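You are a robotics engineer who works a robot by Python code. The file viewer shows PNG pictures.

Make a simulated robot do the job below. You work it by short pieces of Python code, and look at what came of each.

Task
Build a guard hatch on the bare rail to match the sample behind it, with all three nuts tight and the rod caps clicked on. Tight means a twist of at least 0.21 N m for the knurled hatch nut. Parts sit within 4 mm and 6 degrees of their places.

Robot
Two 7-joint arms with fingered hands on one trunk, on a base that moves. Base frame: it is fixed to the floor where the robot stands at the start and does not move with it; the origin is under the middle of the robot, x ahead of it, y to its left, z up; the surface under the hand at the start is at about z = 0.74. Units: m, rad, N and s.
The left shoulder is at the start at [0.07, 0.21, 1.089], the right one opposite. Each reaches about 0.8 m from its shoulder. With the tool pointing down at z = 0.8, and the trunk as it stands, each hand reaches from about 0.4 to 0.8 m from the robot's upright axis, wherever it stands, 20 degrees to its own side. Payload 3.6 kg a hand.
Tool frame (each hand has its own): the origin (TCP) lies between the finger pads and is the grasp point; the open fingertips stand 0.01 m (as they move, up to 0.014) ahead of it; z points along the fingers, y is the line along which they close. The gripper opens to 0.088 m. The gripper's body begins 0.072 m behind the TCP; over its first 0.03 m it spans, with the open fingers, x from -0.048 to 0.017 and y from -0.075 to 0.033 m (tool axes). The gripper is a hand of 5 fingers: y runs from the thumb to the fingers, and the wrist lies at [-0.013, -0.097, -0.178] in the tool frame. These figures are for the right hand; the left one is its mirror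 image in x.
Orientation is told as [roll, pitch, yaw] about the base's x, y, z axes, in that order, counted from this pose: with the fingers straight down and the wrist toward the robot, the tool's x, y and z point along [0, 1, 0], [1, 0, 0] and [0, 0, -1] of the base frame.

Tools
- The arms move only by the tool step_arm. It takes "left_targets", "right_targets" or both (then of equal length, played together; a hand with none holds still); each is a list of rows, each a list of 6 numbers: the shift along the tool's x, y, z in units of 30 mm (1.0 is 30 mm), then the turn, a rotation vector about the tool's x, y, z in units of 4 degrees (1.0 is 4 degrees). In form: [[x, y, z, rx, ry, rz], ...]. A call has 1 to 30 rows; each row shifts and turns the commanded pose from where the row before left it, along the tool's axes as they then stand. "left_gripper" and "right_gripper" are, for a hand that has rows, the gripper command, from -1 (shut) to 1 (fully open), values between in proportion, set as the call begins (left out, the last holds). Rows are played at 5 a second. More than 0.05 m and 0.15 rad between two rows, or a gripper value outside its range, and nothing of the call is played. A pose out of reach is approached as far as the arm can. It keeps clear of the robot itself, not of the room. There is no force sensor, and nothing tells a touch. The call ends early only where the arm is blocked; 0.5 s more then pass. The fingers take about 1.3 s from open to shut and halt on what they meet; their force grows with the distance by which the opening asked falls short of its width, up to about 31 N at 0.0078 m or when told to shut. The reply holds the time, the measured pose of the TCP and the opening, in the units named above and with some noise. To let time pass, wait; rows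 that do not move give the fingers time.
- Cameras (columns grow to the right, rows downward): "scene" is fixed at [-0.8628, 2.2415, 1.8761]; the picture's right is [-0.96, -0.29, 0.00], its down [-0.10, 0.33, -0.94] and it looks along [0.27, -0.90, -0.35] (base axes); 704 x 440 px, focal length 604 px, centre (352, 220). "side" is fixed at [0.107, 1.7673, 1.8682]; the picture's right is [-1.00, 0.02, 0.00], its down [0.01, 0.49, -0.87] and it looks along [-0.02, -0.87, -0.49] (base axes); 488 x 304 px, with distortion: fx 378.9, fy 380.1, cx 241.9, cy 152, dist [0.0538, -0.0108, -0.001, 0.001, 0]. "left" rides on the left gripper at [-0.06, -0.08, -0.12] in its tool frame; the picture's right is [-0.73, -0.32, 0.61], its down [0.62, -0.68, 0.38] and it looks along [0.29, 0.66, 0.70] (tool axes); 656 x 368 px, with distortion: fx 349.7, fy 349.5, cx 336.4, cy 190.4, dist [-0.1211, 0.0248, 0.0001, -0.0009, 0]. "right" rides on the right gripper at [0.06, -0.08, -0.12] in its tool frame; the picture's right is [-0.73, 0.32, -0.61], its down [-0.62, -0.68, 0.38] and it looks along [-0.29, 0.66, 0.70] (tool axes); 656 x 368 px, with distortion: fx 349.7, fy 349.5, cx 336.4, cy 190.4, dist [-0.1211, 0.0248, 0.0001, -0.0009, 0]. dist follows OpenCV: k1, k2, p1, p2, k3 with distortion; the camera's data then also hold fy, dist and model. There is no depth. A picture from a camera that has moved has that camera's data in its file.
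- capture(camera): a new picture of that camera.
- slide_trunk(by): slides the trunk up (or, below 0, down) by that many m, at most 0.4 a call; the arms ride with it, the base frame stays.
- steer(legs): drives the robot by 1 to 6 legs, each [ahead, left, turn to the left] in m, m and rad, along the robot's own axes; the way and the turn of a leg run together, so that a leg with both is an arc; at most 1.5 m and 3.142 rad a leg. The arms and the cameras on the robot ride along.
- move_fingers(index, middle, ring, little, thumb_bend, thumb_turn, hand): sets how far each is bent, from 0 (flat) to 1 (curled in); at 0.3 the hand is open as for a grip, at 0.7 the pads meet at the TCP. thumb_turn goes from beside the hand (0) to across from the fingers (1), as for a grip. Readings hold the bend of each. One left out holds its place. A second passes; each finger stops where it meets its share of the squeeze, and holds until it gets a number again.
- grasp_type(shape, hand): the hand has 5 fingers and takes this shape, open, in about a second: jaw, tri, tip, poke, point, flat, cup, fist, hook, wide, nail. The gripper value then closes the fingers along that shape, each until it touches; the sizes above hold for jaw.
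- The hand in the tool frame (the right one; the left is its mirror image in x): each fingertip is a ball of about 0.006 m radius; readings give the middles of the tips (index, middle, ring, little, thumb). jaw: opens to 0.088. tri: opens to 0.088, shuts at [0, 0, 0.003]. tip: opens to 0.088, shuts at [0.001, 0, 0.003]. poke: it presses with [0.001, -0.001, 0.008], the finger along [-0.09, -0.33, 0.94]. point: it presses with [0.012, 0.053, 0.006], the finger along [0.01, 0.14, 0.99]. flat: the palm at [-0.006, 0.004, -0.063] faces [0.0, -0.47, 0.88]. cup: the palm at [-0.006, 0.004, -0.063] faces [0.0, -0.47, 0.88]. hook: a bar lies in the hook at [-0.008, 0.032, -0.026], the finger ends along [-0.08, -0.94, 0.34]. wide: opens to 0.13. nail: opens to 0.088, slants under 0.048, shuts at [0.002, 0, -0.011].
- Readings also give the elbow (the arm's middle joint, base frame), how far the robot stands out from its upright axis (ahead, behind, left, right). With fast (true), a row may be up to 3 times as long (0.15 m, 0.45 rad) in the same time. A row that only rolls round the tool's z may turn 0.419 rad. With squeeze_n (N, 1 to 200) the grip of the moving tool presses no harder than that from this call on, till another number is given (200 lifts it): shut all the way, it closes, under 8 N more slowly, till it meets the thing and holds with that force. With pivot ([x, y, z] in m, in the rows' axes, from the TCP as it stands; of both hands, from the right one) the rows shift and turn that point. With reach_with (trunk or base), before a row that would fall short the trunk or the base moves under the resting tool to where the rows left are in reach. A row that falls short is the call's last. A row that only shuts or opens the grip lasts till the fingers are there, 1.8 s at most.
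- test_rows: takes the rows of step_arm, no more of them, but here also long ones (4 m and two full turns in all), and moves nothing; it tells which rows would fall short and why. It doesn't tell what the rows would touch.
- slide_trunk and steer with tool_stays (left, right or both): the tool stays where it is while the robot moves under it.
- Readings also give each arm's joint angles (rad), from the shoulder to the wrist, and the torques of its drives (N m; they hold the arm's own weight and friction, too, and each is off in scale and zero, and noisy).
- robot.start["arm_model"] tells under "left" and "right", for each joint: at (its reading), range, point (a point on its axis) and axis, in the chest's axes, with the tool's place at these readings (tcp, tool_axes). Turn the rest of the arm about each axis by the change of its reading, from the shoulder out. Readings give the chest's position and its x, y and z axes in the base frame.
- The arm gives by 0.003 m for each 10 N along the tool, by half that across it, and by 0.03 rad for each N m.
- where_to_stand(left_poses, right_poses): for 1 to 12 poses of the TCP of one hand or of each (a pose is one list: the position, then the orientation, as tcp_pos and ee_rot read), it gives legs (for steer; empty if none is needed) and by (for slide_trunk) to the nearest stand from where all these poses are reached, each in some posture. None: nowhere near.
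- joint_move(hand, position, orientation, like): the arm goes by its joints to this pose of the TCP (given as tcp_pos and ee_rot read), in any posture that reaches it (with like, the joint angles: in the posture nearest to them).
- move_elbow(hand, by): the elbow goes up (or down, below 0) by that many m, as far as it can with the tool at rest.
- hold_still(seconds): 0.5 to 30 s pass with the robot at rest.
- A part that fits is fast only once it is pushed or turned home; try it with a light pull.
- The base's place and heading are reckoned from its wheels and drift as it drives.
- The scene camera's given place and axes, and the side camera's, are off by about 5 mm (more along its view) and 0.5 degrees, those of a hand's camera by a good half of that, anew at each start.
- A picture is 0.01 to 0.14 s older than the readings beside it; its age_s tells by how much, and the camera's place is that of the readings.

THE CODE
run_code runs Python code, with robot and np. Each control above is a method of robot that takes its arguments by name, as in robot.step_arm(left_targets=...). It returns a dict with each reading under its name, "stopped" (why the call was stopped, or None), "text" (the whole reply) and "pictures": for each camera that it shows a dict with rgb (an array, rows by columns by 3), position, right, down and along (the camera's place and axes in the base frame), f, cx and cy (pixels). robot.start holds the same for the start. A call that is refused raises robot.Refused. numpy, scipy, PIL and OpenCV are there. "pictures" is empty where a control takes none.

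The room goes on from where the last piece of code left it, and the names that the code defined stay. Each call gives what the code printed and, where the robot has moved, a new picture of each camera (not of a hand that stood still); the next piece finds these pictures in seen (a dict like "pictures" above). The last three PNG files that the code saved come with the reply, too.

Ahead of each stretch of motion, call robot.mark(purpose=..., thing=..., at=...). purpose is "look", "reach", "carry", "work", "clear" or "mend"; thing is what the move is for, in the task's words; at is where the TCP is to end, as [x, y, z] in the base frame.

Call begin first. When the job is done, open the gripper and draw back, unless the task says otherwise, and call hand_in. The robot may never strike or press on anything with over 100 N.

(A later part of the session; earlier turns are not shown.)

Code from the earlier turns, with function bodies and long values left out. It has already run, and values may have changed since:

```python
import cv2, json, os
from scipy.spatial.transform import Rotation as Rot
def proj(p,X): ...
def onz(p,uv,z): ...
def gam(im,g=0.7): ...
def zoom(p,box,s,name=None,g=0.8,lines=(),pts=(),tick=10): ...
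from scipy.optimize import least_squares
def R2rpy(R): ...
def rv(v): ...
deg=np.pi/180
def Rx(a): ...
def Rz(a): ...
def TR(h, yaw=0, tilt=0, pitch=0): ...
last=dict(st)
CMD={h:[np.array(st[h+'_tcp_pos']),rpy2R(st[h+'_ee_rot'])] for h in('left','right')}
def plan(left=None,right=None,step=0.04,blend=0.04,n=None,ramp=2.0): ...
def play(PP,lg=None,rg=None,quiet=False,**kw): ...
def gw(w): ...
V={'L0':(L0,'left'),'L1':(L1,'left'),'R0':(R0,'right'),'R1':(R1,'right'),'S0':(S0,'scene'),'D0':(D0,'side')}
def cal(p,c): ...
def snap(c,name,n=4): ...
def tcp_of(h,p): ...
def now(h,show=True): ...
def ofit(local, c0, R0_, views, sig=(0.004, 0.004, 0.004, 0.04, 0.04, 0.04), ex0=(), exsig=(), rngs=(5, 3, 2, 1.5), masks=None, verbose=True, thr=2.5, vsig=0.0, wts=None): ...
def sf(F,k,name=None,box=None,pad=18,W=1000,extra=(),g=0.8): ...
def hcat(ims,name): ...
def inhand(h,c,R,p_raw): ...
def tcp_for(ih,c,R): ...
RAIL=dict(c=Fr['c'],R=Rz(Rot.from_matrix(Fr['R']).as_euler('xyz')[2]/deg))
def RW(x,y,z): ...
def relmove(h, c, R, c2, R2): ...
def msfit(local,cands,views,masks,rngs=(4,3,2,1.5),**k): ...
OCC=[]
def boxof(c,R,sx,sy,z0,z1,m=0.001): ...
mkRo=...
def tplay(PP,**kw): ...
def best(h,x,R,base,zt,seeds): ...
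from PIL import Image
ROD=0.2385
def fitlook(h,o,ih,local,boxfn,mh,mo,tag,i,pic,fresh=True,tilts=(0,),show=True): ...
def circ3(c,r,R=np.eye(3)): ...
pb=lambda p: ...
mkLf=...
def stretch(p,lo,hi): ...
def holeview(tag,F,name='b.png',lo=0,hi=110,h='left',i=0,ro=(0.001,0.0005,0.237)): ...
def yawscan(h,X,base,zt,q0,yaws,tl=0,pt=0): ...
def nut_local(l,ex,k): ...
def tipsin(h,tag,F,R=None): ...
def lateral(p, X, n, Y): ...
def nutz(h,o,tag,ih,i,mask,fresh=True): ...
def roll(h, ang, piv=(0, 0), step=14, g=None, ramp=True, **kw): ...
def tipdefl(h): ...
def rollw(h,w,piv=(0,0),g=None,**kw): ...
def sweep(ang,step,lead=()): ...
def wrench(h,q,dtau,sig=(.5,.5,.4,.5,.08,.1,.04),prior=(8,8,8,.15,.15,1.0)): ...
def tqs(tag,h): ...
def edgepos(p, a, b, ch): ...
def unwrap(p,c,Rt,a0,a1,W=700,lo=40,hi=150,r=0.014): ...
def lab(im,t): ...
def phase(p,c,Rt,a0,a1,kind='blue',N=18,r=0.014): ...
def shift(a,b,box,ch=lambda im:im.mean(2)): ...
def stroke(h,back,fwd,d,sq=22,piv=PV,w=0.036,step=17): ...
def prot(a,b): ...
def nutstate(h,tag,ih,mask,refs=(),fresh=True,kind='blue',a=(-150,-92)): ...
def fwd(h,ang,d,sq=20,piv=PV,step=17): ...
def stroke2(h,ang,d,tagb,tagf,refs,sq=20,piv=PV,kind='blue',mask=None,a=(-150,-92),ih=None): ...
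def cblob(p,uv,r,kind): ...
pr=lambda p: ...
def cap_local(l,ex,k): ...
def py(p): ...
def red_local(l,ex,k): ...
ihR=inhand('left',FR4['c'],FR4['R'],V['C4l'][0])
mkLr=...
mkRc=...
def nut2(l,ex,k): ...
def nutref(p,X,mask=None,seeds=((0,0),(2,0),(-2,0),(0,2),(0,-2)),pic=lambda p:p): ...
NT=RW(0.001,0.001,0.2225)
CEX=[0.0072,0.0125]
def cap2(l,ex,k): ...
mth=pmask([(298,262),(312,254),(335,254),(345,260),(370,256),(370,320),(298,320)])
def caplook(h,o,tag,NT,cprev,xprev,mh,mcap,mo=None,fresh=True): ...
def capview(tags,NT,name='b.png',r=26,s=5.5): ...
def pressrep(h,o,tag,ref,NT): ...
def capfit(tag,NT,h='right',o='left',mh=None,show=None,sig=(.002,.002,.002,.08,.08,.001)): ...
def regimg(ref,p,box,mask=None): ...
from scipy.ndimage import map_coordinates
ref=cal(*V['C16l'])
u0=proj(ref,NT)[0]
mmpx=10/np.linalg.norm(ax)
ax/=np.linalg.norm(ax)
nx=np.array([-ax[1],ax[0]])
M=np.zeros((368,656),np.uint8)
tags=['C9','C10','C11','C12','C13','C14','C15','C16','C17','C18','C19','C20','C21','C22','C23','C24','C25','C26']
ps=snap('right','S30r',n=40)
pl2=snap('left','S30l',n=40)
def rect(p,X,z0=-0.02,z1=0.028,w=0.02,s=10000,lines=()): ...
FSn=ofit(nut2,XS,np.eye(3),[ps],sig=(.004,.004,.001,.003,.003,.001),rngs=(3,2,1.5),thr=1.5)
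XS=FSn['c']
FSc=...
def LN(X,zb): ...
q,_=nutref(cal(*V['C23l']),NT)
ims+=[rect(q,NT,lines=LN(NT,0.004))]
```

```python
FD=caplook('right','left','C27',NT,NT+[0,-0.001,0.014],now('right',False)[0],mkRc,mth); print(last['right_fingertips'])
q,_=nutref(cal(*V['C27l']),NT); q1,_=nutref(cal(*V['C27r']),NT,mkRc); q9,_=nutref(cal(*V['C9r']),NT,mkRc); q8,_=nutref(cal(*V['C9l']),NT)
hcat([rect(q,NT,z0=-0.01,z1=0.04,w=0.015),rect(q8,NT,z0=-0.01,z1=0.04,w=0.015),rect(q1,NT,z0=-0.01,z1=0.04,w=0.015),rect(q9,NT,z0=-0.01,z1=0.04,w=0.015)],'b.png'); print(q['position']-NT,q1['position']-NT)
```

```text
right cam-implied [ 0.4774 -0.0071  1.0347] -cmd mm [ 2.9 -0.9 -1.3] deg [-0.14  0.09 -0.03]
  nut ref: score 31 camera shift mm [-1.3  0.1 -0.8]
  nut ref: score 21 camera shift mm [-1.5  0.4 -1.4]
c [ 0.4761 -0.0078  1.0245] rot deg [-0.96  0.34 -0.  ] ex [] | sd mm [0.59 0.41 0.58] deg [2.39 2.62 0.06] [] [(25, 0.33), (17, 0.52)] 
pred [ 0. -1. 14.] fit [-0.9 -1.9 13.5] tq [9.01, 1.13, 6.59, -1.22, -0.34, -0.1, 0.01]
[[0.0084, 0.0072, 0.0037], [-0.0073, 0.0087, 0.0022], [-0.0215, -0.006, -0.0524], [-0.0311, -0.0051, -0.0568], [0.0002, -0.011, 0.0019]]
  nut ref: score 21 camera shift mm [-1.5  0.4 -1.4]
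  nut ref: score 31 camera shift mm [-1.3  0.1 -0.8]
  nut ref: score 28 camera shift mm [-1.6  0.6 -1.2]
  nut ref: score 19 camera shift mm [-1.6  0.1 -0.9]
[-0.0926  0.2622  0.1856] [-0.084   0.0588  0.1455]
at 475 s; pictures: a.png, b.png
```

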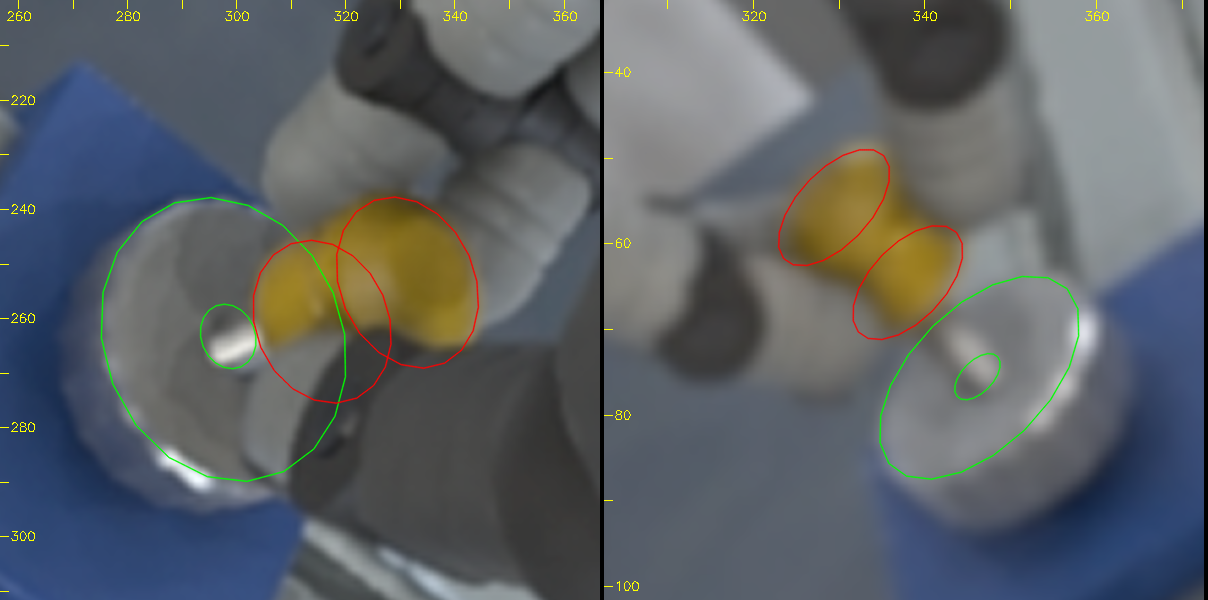

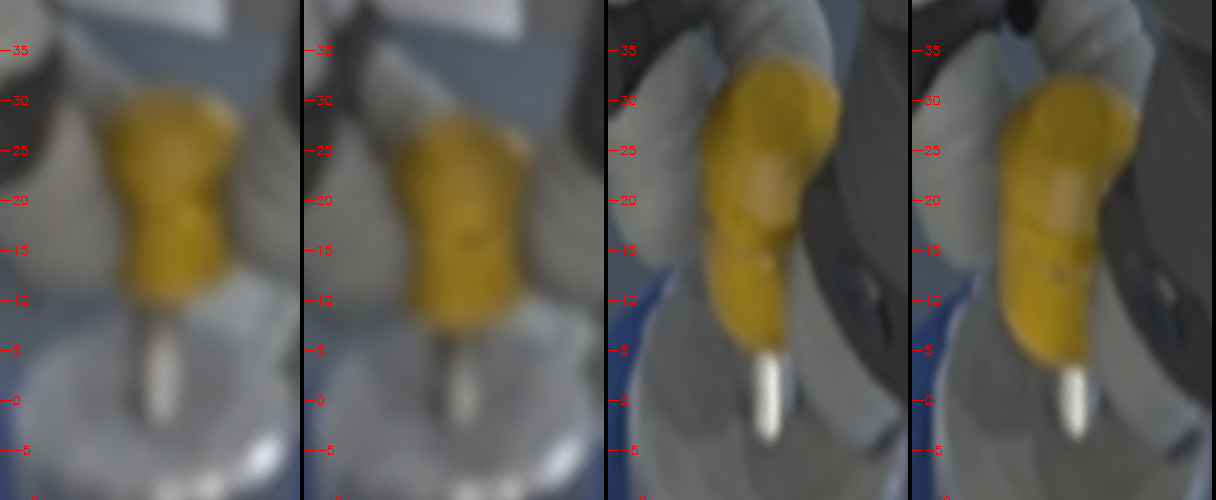

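```python
def caplevel(t):
    p=cal(*V[t+'l']); d=regimg(ref,p,(300,40,420,130),M)
    Y=p['rgb'].astype(np.float32); Yl=(Y[...,0]+Y[...,1])/2-Y[...,2]
    s=np.arange(-10,30,0.1); w=np.arange(-10,10,0.1)
    P=u0+d+s[:,None,None]*ax+w[None,:,None]*nx; G=map_coordinates(Yl,[P[...,1],P[...,0]],order=3)
    pk=G[:,70:130].mean(1); i0=np.argmax(pk>0.5*pk[:np.argmax(pk>0.5*pk.max())+40].max()); i1=len(pk)-1-np.argmax(pk[::-1]>0.5*pk.max())
    row=G[i0+30:i0+45].mean(0); wc=(row*w*(row>0.3*row.max())).sum()/(row*(row>0.3*row.max())).sum()
    print(t,'low edge mm',round(s[i0]*mmpx,2),'top edge',round(s[i1]*mmpx,2),'lat px',round(wc,2))
def capstep(d,t,ref_=None,**kw):
    x,R=CMD['right']; d=np.array(d); n=max(2,int(np.ceil(np.linalg.norm(d)/0.003)))
    play({'right':[(x+d*(k+1)/n,R) for k in range(n)]},quiet=True,**kw); now('right'); snap('right',t+'r',n=6); snap('left',t+'l',n=16); caplevel(t); print('   tq',last['right_joint torques'],np.round(np.array(last['right_fingertips'])[[0,1,4]]*1e3,1).tolist())
    if ref_: wrench('right',last['right_joint angles'],tqs(t+'r','right')-tqs(ref_+'r','right'))
robot.mark(purpose='mend',thing='rod cap on the middle rod: set on again and press home',at=[0.478,-0.007,1.024])
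capstep([0.0005,0,-0.006],'C28','C9',rg=-1,squeeze_n=10)
capview(['C26l','C28l'],NT)
```

```text
right cam-implied [ 0.4792 -0.0069  1.0299] -cmd mm [ 4.2 -0.7 -0.1] deg [-0.12 -0.02 -0.04]
C28 low edge mm 6.75 top edge 27.66 lat px 0.41
   tq [8.73, 0.89, 5.86, -0.55, -0.3, -0.1, 0.05] [[8.4, 7.2, 3.7], [-7.3, 8.7, 2.2], [0.0, -10.3, 1.7]]
hand exerts F [-0.1 -1.   0.2] M [ 0.09 -0.    0.03] sd [0.98 0.86 1.15 0.14 0.13 0.09]
at 476 s; pictures: scene, right, side, b.png
```

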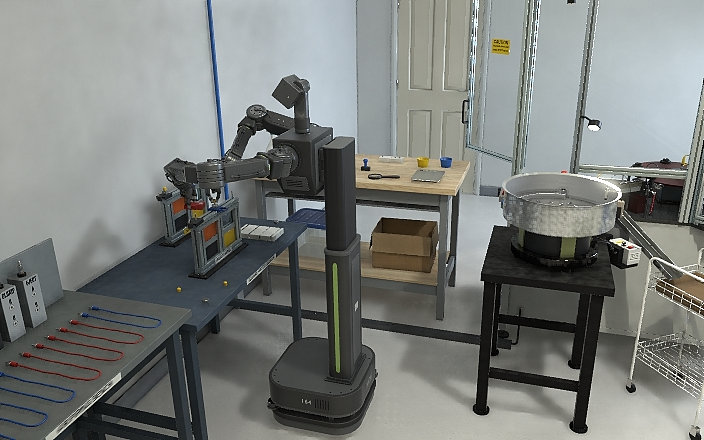

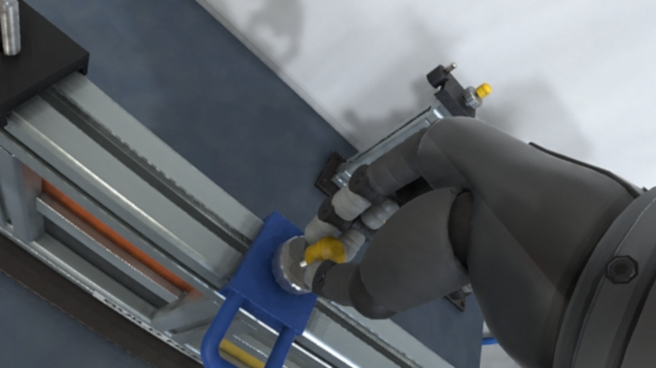

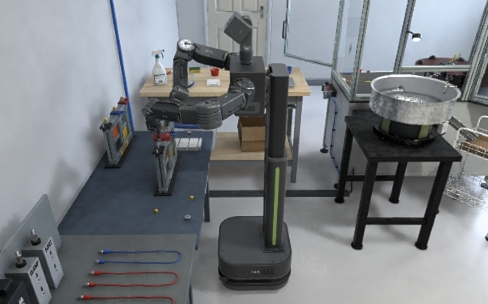

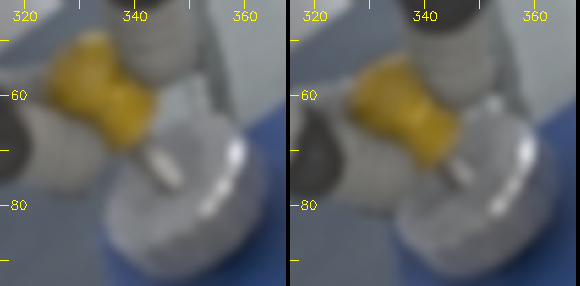

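```python
capstep([0,0,-0.005],'C29','C9')
capstep([0,0,-0.002],'C30','C9')
capstep([0,0,-0.002],'C31','C9')
capstep([0,0,-0.002],'C32','C9')
capview(['C28l','C29l','C30l','C31l','C32l'],NT)
```

```text
right cam-implied [ 0.4788 -0.0065  1.0255] -cmd mm [ 3.8 -0.3  0.5] deg [-0.02 -0.21  0.03]
C29 low edge mm 2.57 top edge 23.26 lat px 0.86
   tq [6.92, 0.38, 4.0, 0.01, 0.35, -0.1, -0.04] [[8.4, 7.2, 3.7], [-7.2, 8.3, 2.8], [0.0, -10.3, 1.7]]
hand exerts F [-1.2 -2.1 -4.3] M [0.06 0.02 0.02] sd [0.98 0.86 1.16 0.14 0.13 0.09]
right cam-implied [ 0.4771 -0.0073  1.0242] -cmd mm [ 2.1 -1.1  1.2] deg [-0.02 -0.19 -0.08]
C30 low edge mm 2.47 top edge 23.26 lat px 0.46
   tq [6.22, -0.03, 2.83, -0.03, 0.51, -0.04, -0.08] [[6.8, 7.3, 3.5], [-6.5, 8.0, 2.3], [0.0, -10.3, 1.7]]
hand exerts F [-0.6 -2.  -7.3] M [0.05 0.02 0.04] sd [0.98 0.86 1.16 0.14 0.13 0.09]
right cam-implied [ 0.4784 -0.006   1.0237] -cmd mm [3.4 0.2 2.7] deg [ 0.04 -0.15 -0.15]
C31 low edge mm 1.72 top edge 22.94 lat px 0.34
   tq [5.91, 0.49, 2.82, 0.18, 0.51, 0.16, -0.09] [[6.8, 7.3, 3.5], [-6.5, 8.0, 2.3], [0.0, -10.3, 1.7]]
hand exerts F [-0.3 -1.9 -8. ] M [0.13 0.06 0.12] sd [0.98 0.86 1.16 0.14 0.13 0.09]
right cam-implied [ 0.4785 -0.0061  1.0221] -cmd mm [3.5 0.1 3.1] deg [-0.05 -0.21  0.03]
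C32 low edge mm 1.18 top edge 22.3 lat px -0.36
   tq [5.44, 0.74, 1.59, 0.4, 0.71, -0.1, -0.09] [[6.8, 7.3, 3.5], [-6.5, 8.0, 2.3], [0.0, -10.3, 1.7]]
hand exerts F [-0.2 -3.2 -9.8] M [0.13 0.03 0.06] sd [0.98 0.86 1.16 0.14 0.13 0.09]
at 478 s; pictures: scene, right, side, b.png
```

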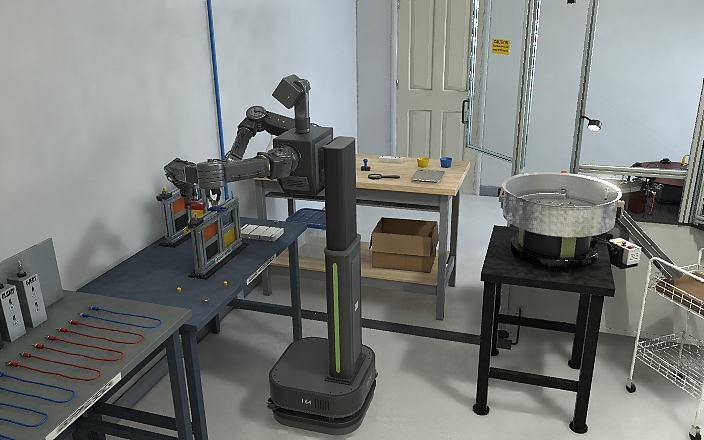

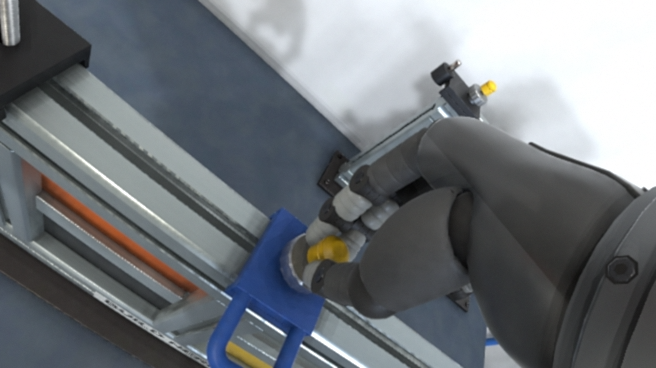

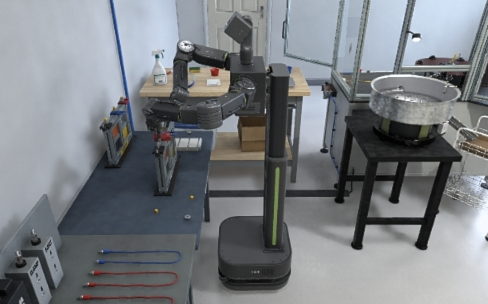

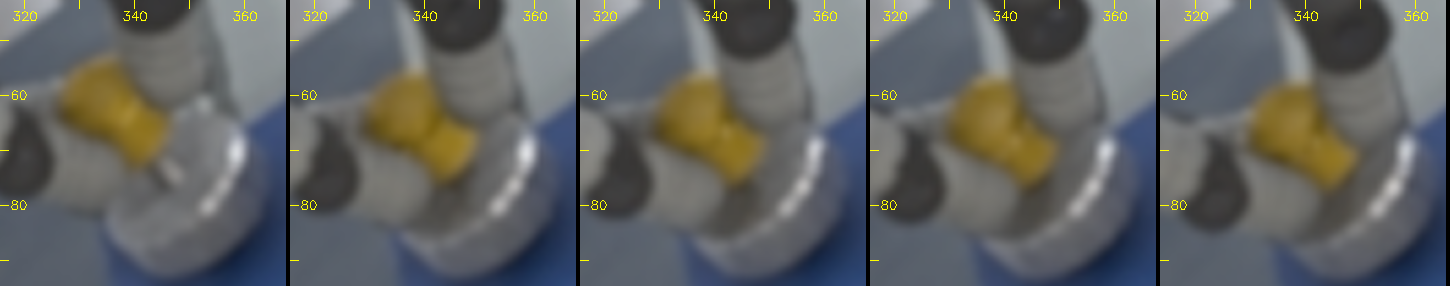

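```python
robot.mark(purpose='work',thing='rod cap on the middle rod: light pull',at=[0.478,-0.007,1.030])
capstep([0,0,0.005],'C33','C9',rg=-1,squeeze_n=2.5)
capstep([0,0,0.003],'C34','C9')
capview(['C32l','C33l','C34l'],NT)
```

```text
right cam-implied [ 0.478  -0.0067  1.0242] -cmd mm [ 3.  -0.5  0.2] deg [-0.08  0.03 -0.02]
C33 low edge mm 1.61 top edge 22.19 lat px -0.17
   tq [7.78, 0.62, 4.96, -0.29, 0.07, -0.17, -0.01] [[7.9, 7.0, 4.3], [-6.8, 8.5, 3.2], [0.0, -11.6, 1.6]]
hand exerts F [-1.  -1.8 -1.8] M [0.06 0.01 0.01] sd [0.98 0.86 1.16 0.14 0.13 0.09]
right cam-implied [ 0.4787 -0.0059  1.026 ] -cmd mm [ 3.7  0.3 -1. ] deg [-0.04 -0.   -0.04]
C34 low edge mm 1.39 top edge 22.19 lat px -0.0
   tq [8.92, 0.09, 7.21, -0.62, -0.34, -0.04, 0.08] [[8.4, 8.1, 4.2], [-6.8, 8.5, 3.2], [0.0, -11.6, 1.6]]
hand exerts F [-1.5  0.1  2.5] M [-0.01 -0.02 -0.04] sd [0.98 0.86 1.15 0.14 0.13 0.09]
at 480 s; pictures: scene, right, side, b.png
```

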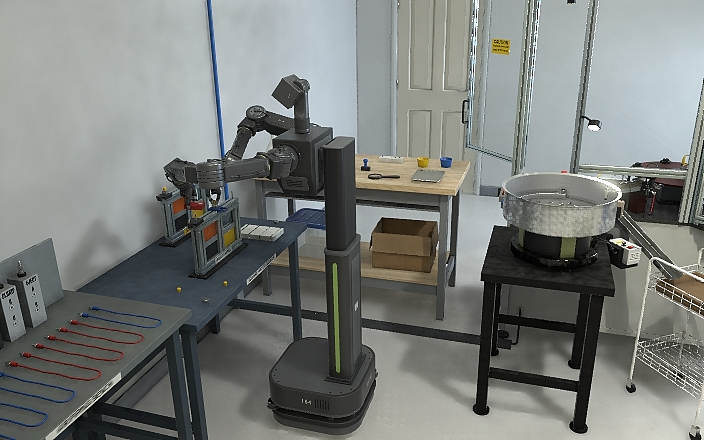

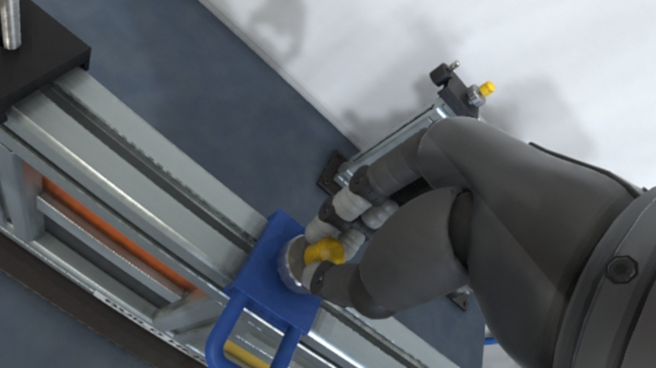

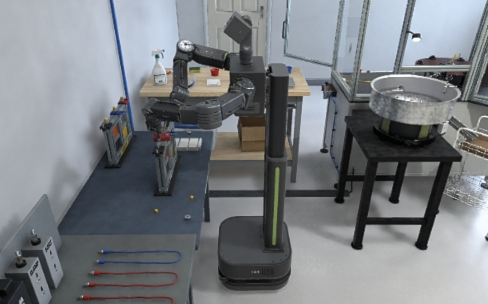

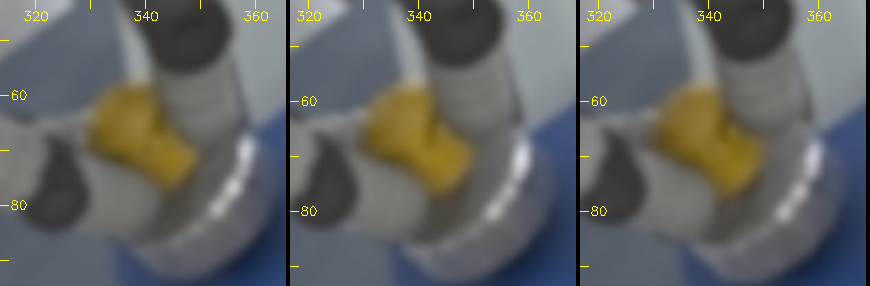

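```python
capstep([0,0,0.0025],'C35','C9')
capview(['C32l','C33l','C34l','C35l'],NT)
```

```text
right cam-implied [ 0.4792 -0.0068  1.0264] -cmd mm [ 4.2 -0.6 -3.1] deg [-0.08  0.05 -0.06]
C35 low edge mm 1.39 top edge 22.08 lat px 0.05
   tq [10.12, 0.37, 8.38, -0.93, -0.5, -0.2, 0.09] [[8.4, 8.1, 4.2], [-6.9, 9.9, 2.9], [-0.4, -12.3, 2.9]]
hand exerts F [-2.2 -0.3  6.4] M [-0.03 -0.   -0.06] sd [0.98 0.86 1.15 0.14 0.13 0.09]
at 481 s; pictures: scene, side, b.png
```

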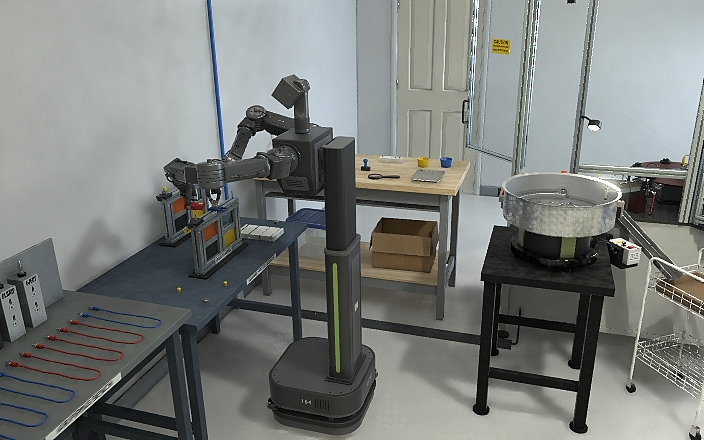

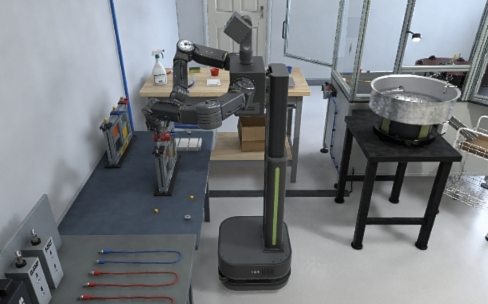

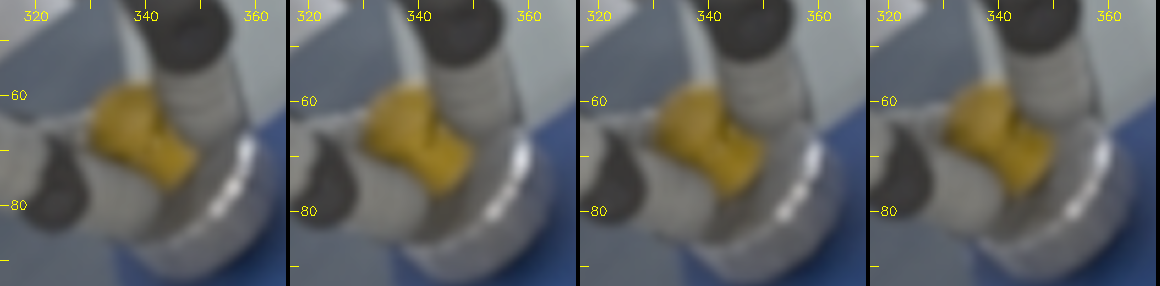

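```python
b=np.array(last['robot x, y, heading']); zt=last['chest position'][2]; print(b,zt)
qL=np.array(last['left_joint angles']); qR=np.array(last['right_joint angles']); print(qL,qR)
print('L at right rod hi',yawscan('left',RW(0,-0.16,0.29),b,zt,qL,[-30,-15,0,10]))
print('L at right rod lo',yawscan('left',RW(0,-0.16,0.205),b,zt,qL,[-30,-15,0,10]))
print('R obs right',yawscan('right',[0.466,-0.37,1.09],b,zt,qR,[0,30,60,75,90]))
print('R strokes right rod',yawscan('right',RW(0,-0.16,0.222),b,zt,qR,[-45,-30,-12,0,30,60,90,110,128,140,150]))
print('L obs',yawscan('left',[0.46,0.04,1.08],b,zt,qL,[-90,-75,-60,-30,0]))
print('L strokes left rod',yawscan('left',RW(0,0.16,0.222),b,zt,qL,[-150,-140,-128,-110,-90,-60,-30,0,12,30,45]))
print('R obs left',yawscan('right',[0.466,-0.05,1.085],b,zt,qR,[0,30,60,75,90]))
print('R nut',yawscan('right',[0.40,-0.48,0.752],b,zt,qR,[-60,-45,-30,-15,0,15,30]))
for X in([0.333,0.367,0.752],[0.328,0.214,0.752],[0.486,0.318,0.752]): print('L',X,yawscan('left',X,b,zt,qL,[-60,-45,-30,-15,0,15,30,45]))
print(ihR)
```

```text
[ 0.0018 -0.0406  0.007 ] 1.2757
[ 1.829  1.216 -1.927  1.902  2.077 -0.944 -0.819] [ 1.864  0.173 -2.089  1.943  0.993 -1.204  1.976]
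L at right rod hi -30:0.42/6 -15:0.34/6 0:0.25/6 10:0.19/2
L at right rod lo -30:0.4/6 -15:0.3/6 0:0.2/6 10:0.17/6
R obs right 0:0.31/4 30:0.47/4 60:0.36/6 75:0.22/6 90:0.08/6
R strokes right rod -45:0.13/3 -30:0.17/6 -12:0.18/6 0:0.25/6 30:0.36/4 60:0.52/4 90:0.47/6 110:0.28/6 128:0.15/6 140:0.07/6 150:0.01/6
L obs -90:0.43/6 -75:0.52/4 -60:0.42/4 -30:0.29/4 0:0.24/6
L strokes left rod -150:0.0/6 -140:0.02/6 -128:0.09/6 -110:0.21/6 -90:0.38/6 -60:0.55/4 -30:0.37/4 0:0.26/6 12:0.15/6 30:0.12/6 45:0.1/3
R obs left 0:0.29/6 30:0.4/4 60:0.51/4 75:0.57/6 90:0.47/6
R nut -60:0.31/6 -45:0.51/6 -30:0.72/6 -15:0.93/3 0:0.7/3 15:1.0/7 30:1.11/6
L [0.333, 0.367, 0.752] -60:0.75/6 -45:0.95/1 -30:0.95/1 -15:0.86/7 0:0.79/3 15:0.74/4 30:0.57/6 45:0.38/6
L [0.328, 0.214, 0.752] -60:0.51/3 -45:0.7/4 -30:0.64/4 -15:0.59/4 0:0.52/6 15:0.33/6 30:0.16/6 45:0.1/6
L [0.486, 0.318, 0.752] -60:0.69/3 -45:0.42/3 -30:0.4/3 -15:0.92/3 0:1.0/6 15:0.76/6 30:0.53/6 45:0.33/6
(array([ 0.0025, -0.0006, -0.0038]), array([[-0.0199,  0.9998, -0.0043],
       [ 0.9997,  0.02  ,  0.0163],
       [ 0.0164, -0.004 , -0.9999]]))
at 481 s; pictures: none, as the robot has not moved
```

```python
robot.mark(purpose='clear',thing='rod cap on the middle rod',at=[0.476,-0.008,1.06])
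x,R=CMD['right']
play({'right':[(x+[0,0,-0.002],R),(x+[0,0,-0.002],R),(x+[0,0,0.001],R),(x+[0,0,0.012],R),(x+[0,-0.001,0.026],R),(x+[0,-0.003,0.034],R)]},rg=gw(0.044),squeeze_n=12)
snap('right','C36r',n=8); pl_=snap('left','C36l',n=16); caplevel('C36')
x,R=tcp_of('left',V['C36l'][0]); OCC[:]=[]
Fr_=ofit(red_local,x+R@ihR[0],R@ihR[1],[pr(pl_)],masks=[mkLr],sig=(.0012,.0012,.0012,.04,.04,.04),rngs=(5,3,2,1.5),thr=1.5)
ihR2=inhand('left',Fr_['c'],Fr_['R'],V['C36l'][0]); print(ihR2); tipsin('left','C36l',Fr_,Fr_['R'])
sf(Fr_,0,'a.png',W=700); capview(['C16l','C23l','C36l'],NT)
```

```text
t 482.7 chest [0.0066, -0.0398, 1.2742]
right pos [ 0.4783 -0.0095  1.0618] rpy [ 0.1 -0.1  0.5] w 0.0446 | meas-cmd mm [ 3.3 -0.3 -1.7] deg [-0.11  0.11  0.01] q [1.939, 0.206, -2.047, 1.969, 1.079, -1.215, 1.923] elb [0.3617, -0.2872, 1.372]
C36 low edge mm 1.5 top edge 22.94 lat px -0.53
c [0.4645 0.2019 1.0849] rot deg [ -1.05   0.46 -76.66] ex [] | sd mm [1.19 0.97 1.04] deg [2.02 1.77 1.18] [] [(22, 0.26)] 
(array([ 0.0026, -0.0011, -0.0041]), array([[-0.0374,  0.9992,  0.0146],
       [ 0.9993,  0.0373,  0.009 ],
       [ 0.0084,  0.015 , -0.9999]]))
[[29.4, -8.7, -7.3], [27.8, 5.2, -6.9], [-26.0, -3.5, -5.9]]
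at 483 s; pictures: scene, right, side, a.png, b.png
```

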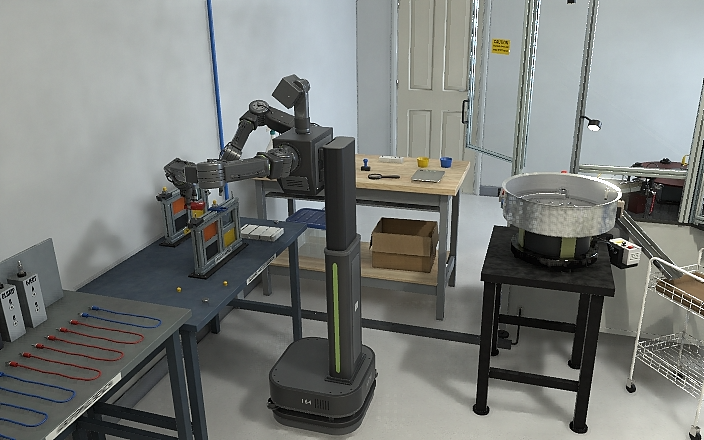

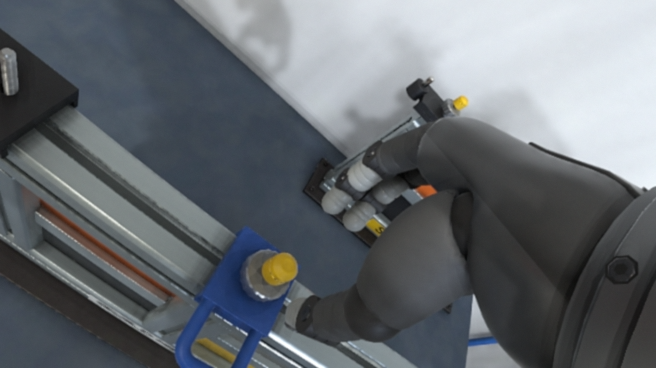

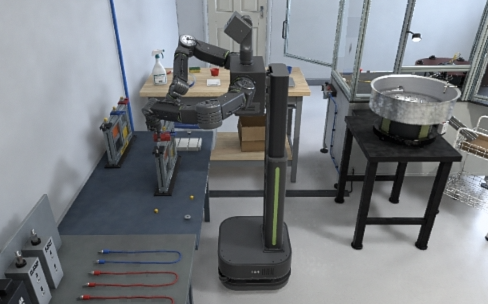

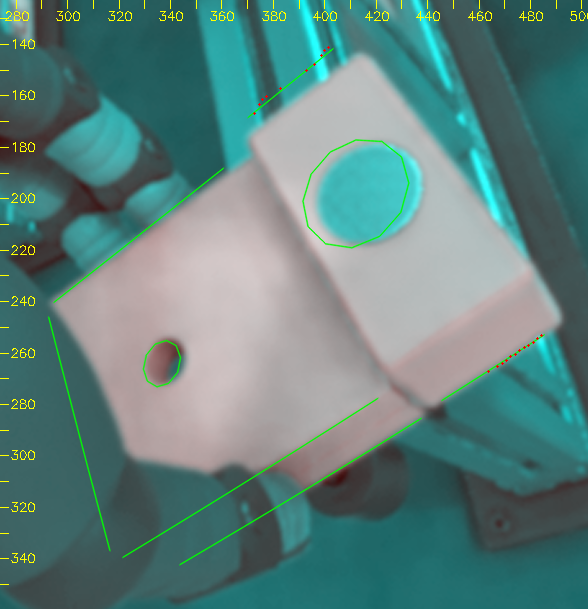

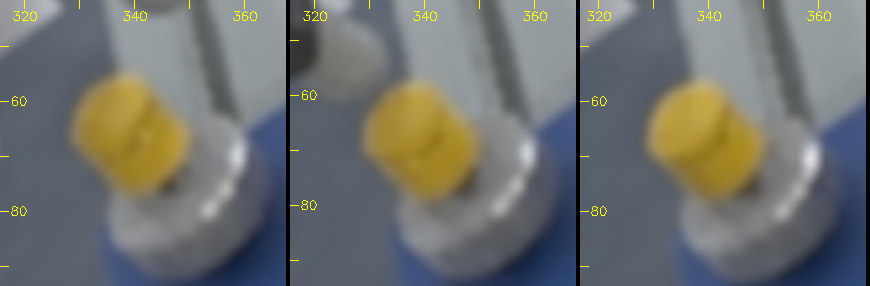

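```python
x,R=tcp_of('left',V['C36l'][0]); OCC[:]=[]; pv=x+R@[0,0,0.003]; c,Rf=x+R@ihR[0],R@ihR[1]
cs=[(pv+rv(R[:,1]*a*deg)@(c-pv),rv(R[:,1]*a*deg)@Rf) for a in(-10,-5,0,5,10)]
Fr_=msfit(red_local,cs,[pr(pl_)],[mkLf],sig=(.0015,.0015,.0015,.06,.06,.06),rngs=(5,3,2,1.5),thr=1.5)
ihR2=inhand('left',Fr_['c'],Fr_['R'],V['C36l'][0]); print(ihR2, np.round(Rot.from_matrix(ihR2[1]@ihR[1].T).as_rotvec()/deg,1)); tipsin('left','C36l',Fr_,Fr_['R'])
sf(Fr_,0,'a.png',W=700)
ims=[]
for t in('C16','C23','C36'):
    a=capfit(t,NT,sig=(.002,.002,.002,.02,.02,.001))
    q,_=nutref(cal(*V[t+'l']),NT); ims.append(rect(q,NT,z0=-0.015,z1=0.025,w=0.015,lines=LN(NT,0.004)))
hcat(ims,'b.png')
```

```text
scores [97, 99, 180, 179, 139]
(array([ 0.0022, -0.0007, -0.0035]), array([[-0.0019,  0.9961, -0.0887],
       [ 0.9998,  0.0037,  0.0202],
       [ 0.0204, -0.0887, -0.9959]])) [ 0.2  4.9 -0.9]
[[28.8, -9.9, -5.3], [27.6, 3.9, -6.4], [-26.5, -2.8, -5.3]]
  nut ref: score 31 camera shift mm [-1.4  0.2 -0.8]
  nut ref: score 17 camera shift mm [-1.4  0.2 -1. ]
C16 bottom [ 0.3 -1.4  5.1] top [ 0.3 -1.4 17.6] tilt [0.2 0. ]
  nut ref: score 17 camera shift mm [-1.4  0.2 -1. ]
  nut ref: score 32 camera shift mm [-0.9  0.7 -0.8]
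  nut ref: score 18 camera shift mm [-1.4  0.6 -1.5]
C23 bottom [ 1.  -1.4  3.6] top [ 1.  -1.5 16.1] tilt [ 0.1 -0.1]
  nut ref: score 18 camera shift mm [-1.4  0.6 -1.5]
  nut ref: score 32 camera shift mm [-0.7  1.4 -0.8]
  nut ref: score 19 camera shift mm [-1.6  0.4 -1.4]
C36 bottom [0.8 0.2 5.1] top [ 0.8  0.2 17.6] tilt [0.  0.1]
  nut ref: score 19 camera shift mm [-1.6  0.4 -1.4]
at 483 s; pictures: a.png, b.png
```

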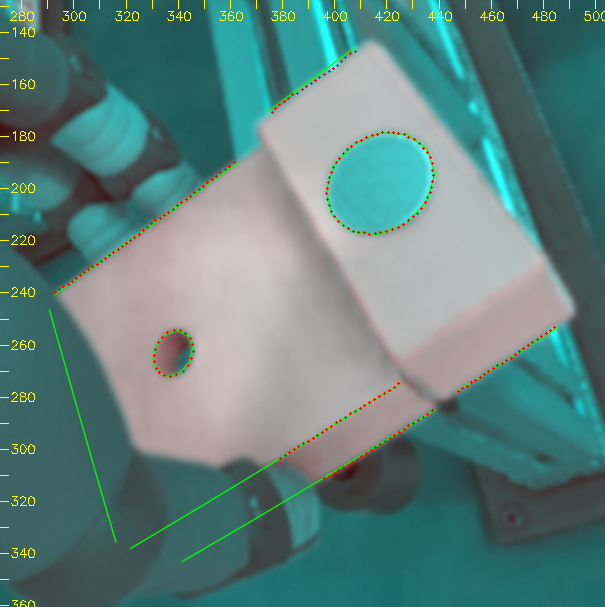

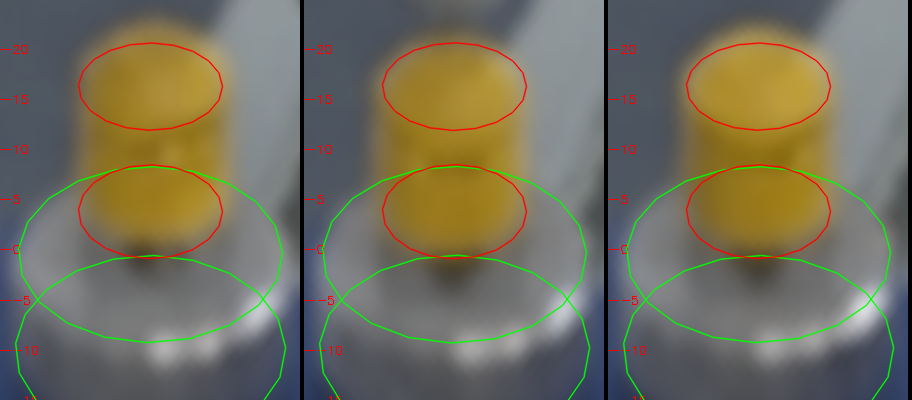

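```python
ihR=ihR2
def redbox(c,R): return boxof(c+R@[0,-0.017,0],R,0.025,0.037,-0.0145,0.007,0.001)
xt,Rt=tcp_for(ihR,RW(0,-0.16,0.237+0.0145+0.010),RAIL['R']); print(xt,np.round(np.array(R2rpy(Rt))/deg,1))
bb=best('left',xt-[0,0,0.055],Rt,b,zt,[qL]); print(bb)
xl,Rl=CMD['left']; xr,Rr=CMD['right']
WL=[(np.array([0.470,-0.09,1.082]),Rz(-14)@Rt),(xt+[-0.002,-0.002,0.002],Rt)]
WR=[(np.array([0.474,-0.10,1.085]),TR('right',18)),(np.array([0.466,-0.37,1.09]),TR('right',72))]
PP=plan(left=WL,right=WR,step=0.035,blend=0.05); print(len(PP['left']))
for a_,b_ in zip(PP['left'],PP['right']): print(np.round(a_[0],3),np.round(b_[0],3),round(R2rpy(a_[1])[2]/deg),round(R2rpy(b_[1])[2]/deg))
r=tplay(PP)
```

```text
[ 0.4763 -0.1694  1.0467] [-5.1 -1.2  0. ]
(np.float64(0.21749498692477753), np.int64(6), array([ 1.6928, -0.084 , -2.0445,  1.6585,  0.9326, -1.1962,  2.0373]))
15
[0.461 0.191 1.081] [ 0.475 -0.016  1.065] -73 2
[0.461 0.17  1.081] [ 0.475 -0.038  1.07 ] -69 6
[0.462 0.142 1.081] [ 0.474 -0.066  1.077] -63 11
[0.463 0.115 1.081] [ 0.474 -0.094  1.082] -57 17
[0.464 0.087 1.081] [ 0.473 -0.122  1.085] -51 22
[0.465 0.059 1.081] [ 0.473 -0.15   1.086] -45 28
[0.466 0.032 1.081] [ 0.472 -0.177  1.086] -40 33
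[0.467 0.004 1.082] [ 0.471 -0.205  1.087] -34 39
[ 0.468 -0.024  1.082] [ 0.47  -0.232  1.087] -28 44
[ 0.469 -0.052  1.082] [ 0.469 -0.26   1.088] -22 50
[ 0.47 -0.08  1.08] [ 0.468 -0.287  1.088] -16 55
[ 0.471 -0.109  1.073] [ 0.468 -0.315  1.089] -11 61
[ 0.473 -0.14   1.061] [ 0.467 -0.342  1.089] -5 66
[ 0.474 -0.164  1.052] [ 0.466 -0.363  1.09 ] -1 71
[ 0.474 -0.171  1.049] [ 0.466 -0.37   1.09 ] 0 72
t 487.0 chest [0.0057, -0.044, 1.2728]
left pos [ 0.4772 -0.1712  1.0481] rpy [-5. -1.  0.] w 0.0381 | meas-cmd mm [ 2.9  0.2 -0.6] deg [ 0.11  0.18 -0.03] q [1.73, -0.023, -1.873, 1.709, 0.991, -1.319, 1.916] elb [0.3721, 0.1378, 1.314]
right pos [ 0.4679 -0.371   1.0875] rpy [ 0.2 -0.1 72. ] w 0.0448 | meas-cmd mm [ 1.9 -1.  -2.5] deg [0.13 0.2  0.02] q [1.944, 1.351, -2.028, 1.738, 2.187, -1.087, -1.047] elb [0.1677, -0.541, 1.2949]
at 487 s; pictures: scene, right, left, side
```

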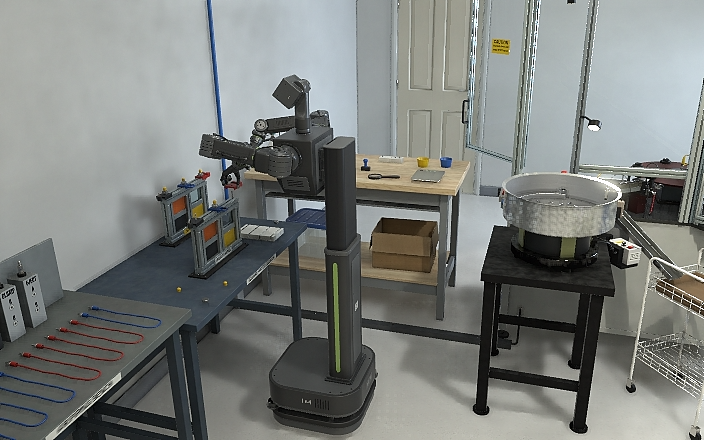

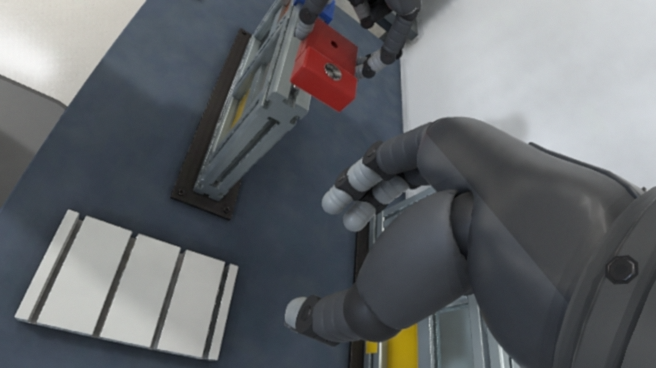

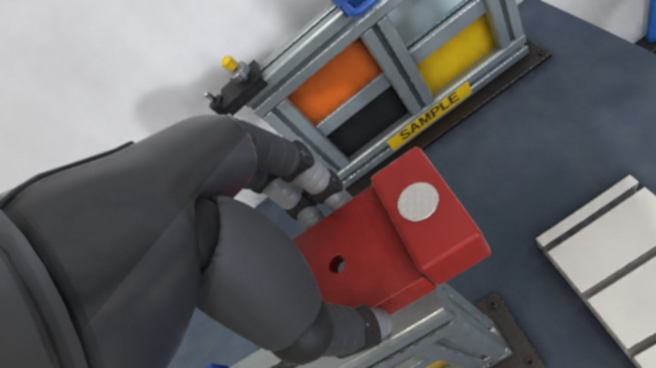

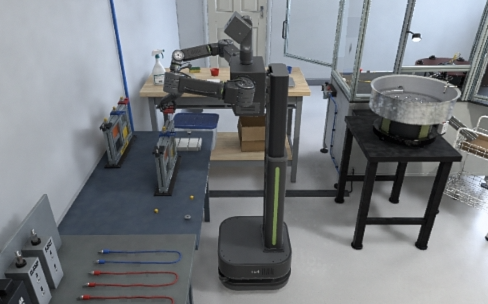

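```python
robot.mark(purpose='carry',thing='red latch',at=[0.476,-0.169,0.994])
F,ihR=fitlook('left','right',ihR,red_local,redbox,mkLf,mkRo,'R1',-1,pr,tilts=(-3,0,3))
q2=F['q2']; u=proj(q2,RW(0,-0.16,0.225))[0]
zoom(stretch(q2,0,160),(u[0]-45,u[1]-45,u[0]+55,u[1]+55),8,'b.png',lines=[circ3(RW(0,-0.16,ROD),0.003),circ3(RW(0,-0.16,0.201),0.003)]);
```

```text
left cam-implied [ 0.4774 -0.1725  1.0481] -cmd mm [ 3.2 -1.1 -0.7] deg [0.07 0.03 0.07]
scores [182, 184, 183]
c [ 0.4778 -0.0087  0.7864] rot deg [ 0.03 -0.   -0.15] ex [] | sd mm [0.63 0.35 1.92] deg [0.08 0.08 0.11] [] [(110, 0.53)] 
hole top [ -0.5  -0.5 264.9] hole bottom [ -0.5  -0.3 256.9] rot [ 1.2  -0.18 -1.25]
c [ 0.4758 -0.0104  0.7919] rot deg [-0.02  0.09 -0.21] ex [] | sd mm [0.32 0.7  1.05] deg [0.08 0.08 0.07] [] [(315, 0.42)] 
hole top [ -0.1  -0.9 264.2] hole bottom [ -0.   -0.7 256.2] rot [ 1.66 -0.22 -0.99]
rod tip in part frame [ -0.1   0.2 -25.7]
in hand [ 3.  -0.5 -3.3] change deg [-0.2  1.6  1.1]
at 487 s; pictures: a.png, b.png
```

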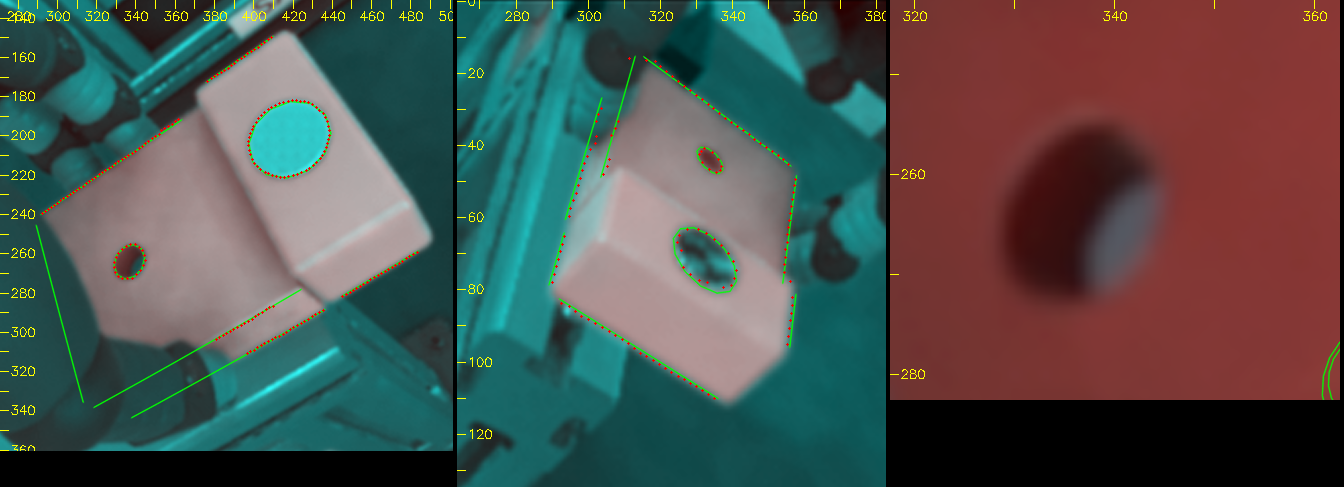

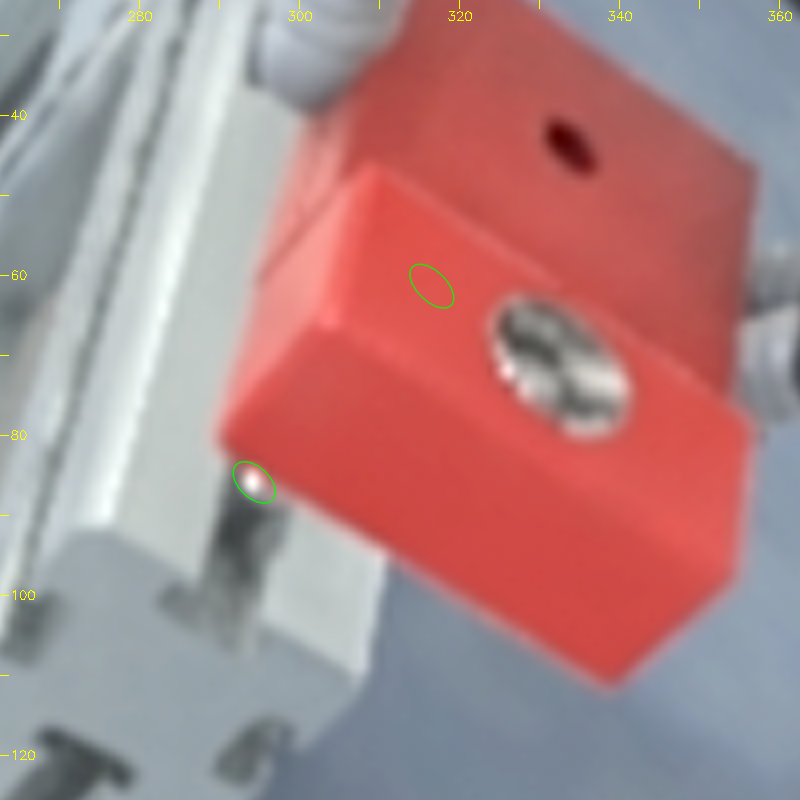

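```python
def fitmove(h,F,i,tgt,roll=0,n=None,lev=1.0):
    # hole bottom to tgt (mm, rail frame)
    R2=RAIL['R']@Rx(roll); R2=rv(Rot.from_matrix(R2@F['R'].T).as_rotvec()*lev)@F['R']
    c2=RW(tgt[0]/1e3,0.16*i+tgt[1]/1e3,tgt[2]/1e3)+R2@[0,0,0.008]
    x,R=relmove(h,F['c'],F['R'],c2,R2); d=np.linalg.norm(x-CMD[h][0]); print('move mm',np.round((x-CMD[h][0])*1e3,1))
    return play(plan(**{h:[(x,R)]},n=n or max(2,int(np.ceil(d/0.005))+1),ramp=1.0))
fitmove('left',F,-1,(0.5,0.3,240.5),roll=-0.5)
F,ihR=fitlook('left','right',ihR,red_local,redbox,mkLf,mkRo,'R2',-1,pr,tilts=(-2,0,2))
holeview('R2',F,i=-1,hi=160); print(last['left_joint torques'])
```

```text
move mm [  0.6   1.1 -15.6]
t 488.6 chest [0.0062, -0.0437, 1.2758]
left pos [ 0.4785 -0.1687  1.0336] rpy [-7.2 -1.1  1.3] w 0.038 | meas-cmd mm [3.6 1.6 0.4] deg [ 0.09 -0.19  0.26] q [1.742, -0.03, -1.95, 1.716, 0.974, -1.244, 2.009] elb [0.3733, 0.1351, 1.3182]
left cam-implied [ 0.4782 -0.1702  1.0317] -cmd mm [ 3.3  0.1 -1.4] deg [ 0.17 -0.17  0.09]
scores [187, 185, 181]
c [ 0.4749 -0.0092  0.788 ] rot deg [-0.01 -0.01 -0.19] ex [] | sd mm [0.68 0.32 2.14] deg [0.08 0.08 0.11] [] [(86, 0.43)] 
hole top [  3.3   1.6 246.7] hole bottom [  3.3   1.4 238.7] rot [-1.05  0.01  0.73]
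c [ 0.4759 -0.01    0.7908] rot deg [-0.01  0.07 -0.19] ex [] | sd mm [0.37 0.87 1.62] deg [0.08 0.08 0.07] [] [(299, 0.45)] 
hole top [  2.8   1.7 247.2] hole bottom [  2.7   1.7 239.2] rot [-0.08  0.21  1.31]
rod tip in part frame [-2.8 -1.6 -8.7]
in hand [ 2.2 -0.7 -3.7] change deg [ 0.2  0.3 -1.3]
[18.6, 1.57, 5.82, -0.68, -0.43, -0.13, 0.08]
at 489 s; pictures: scene, left, side, a.png, b.png
```

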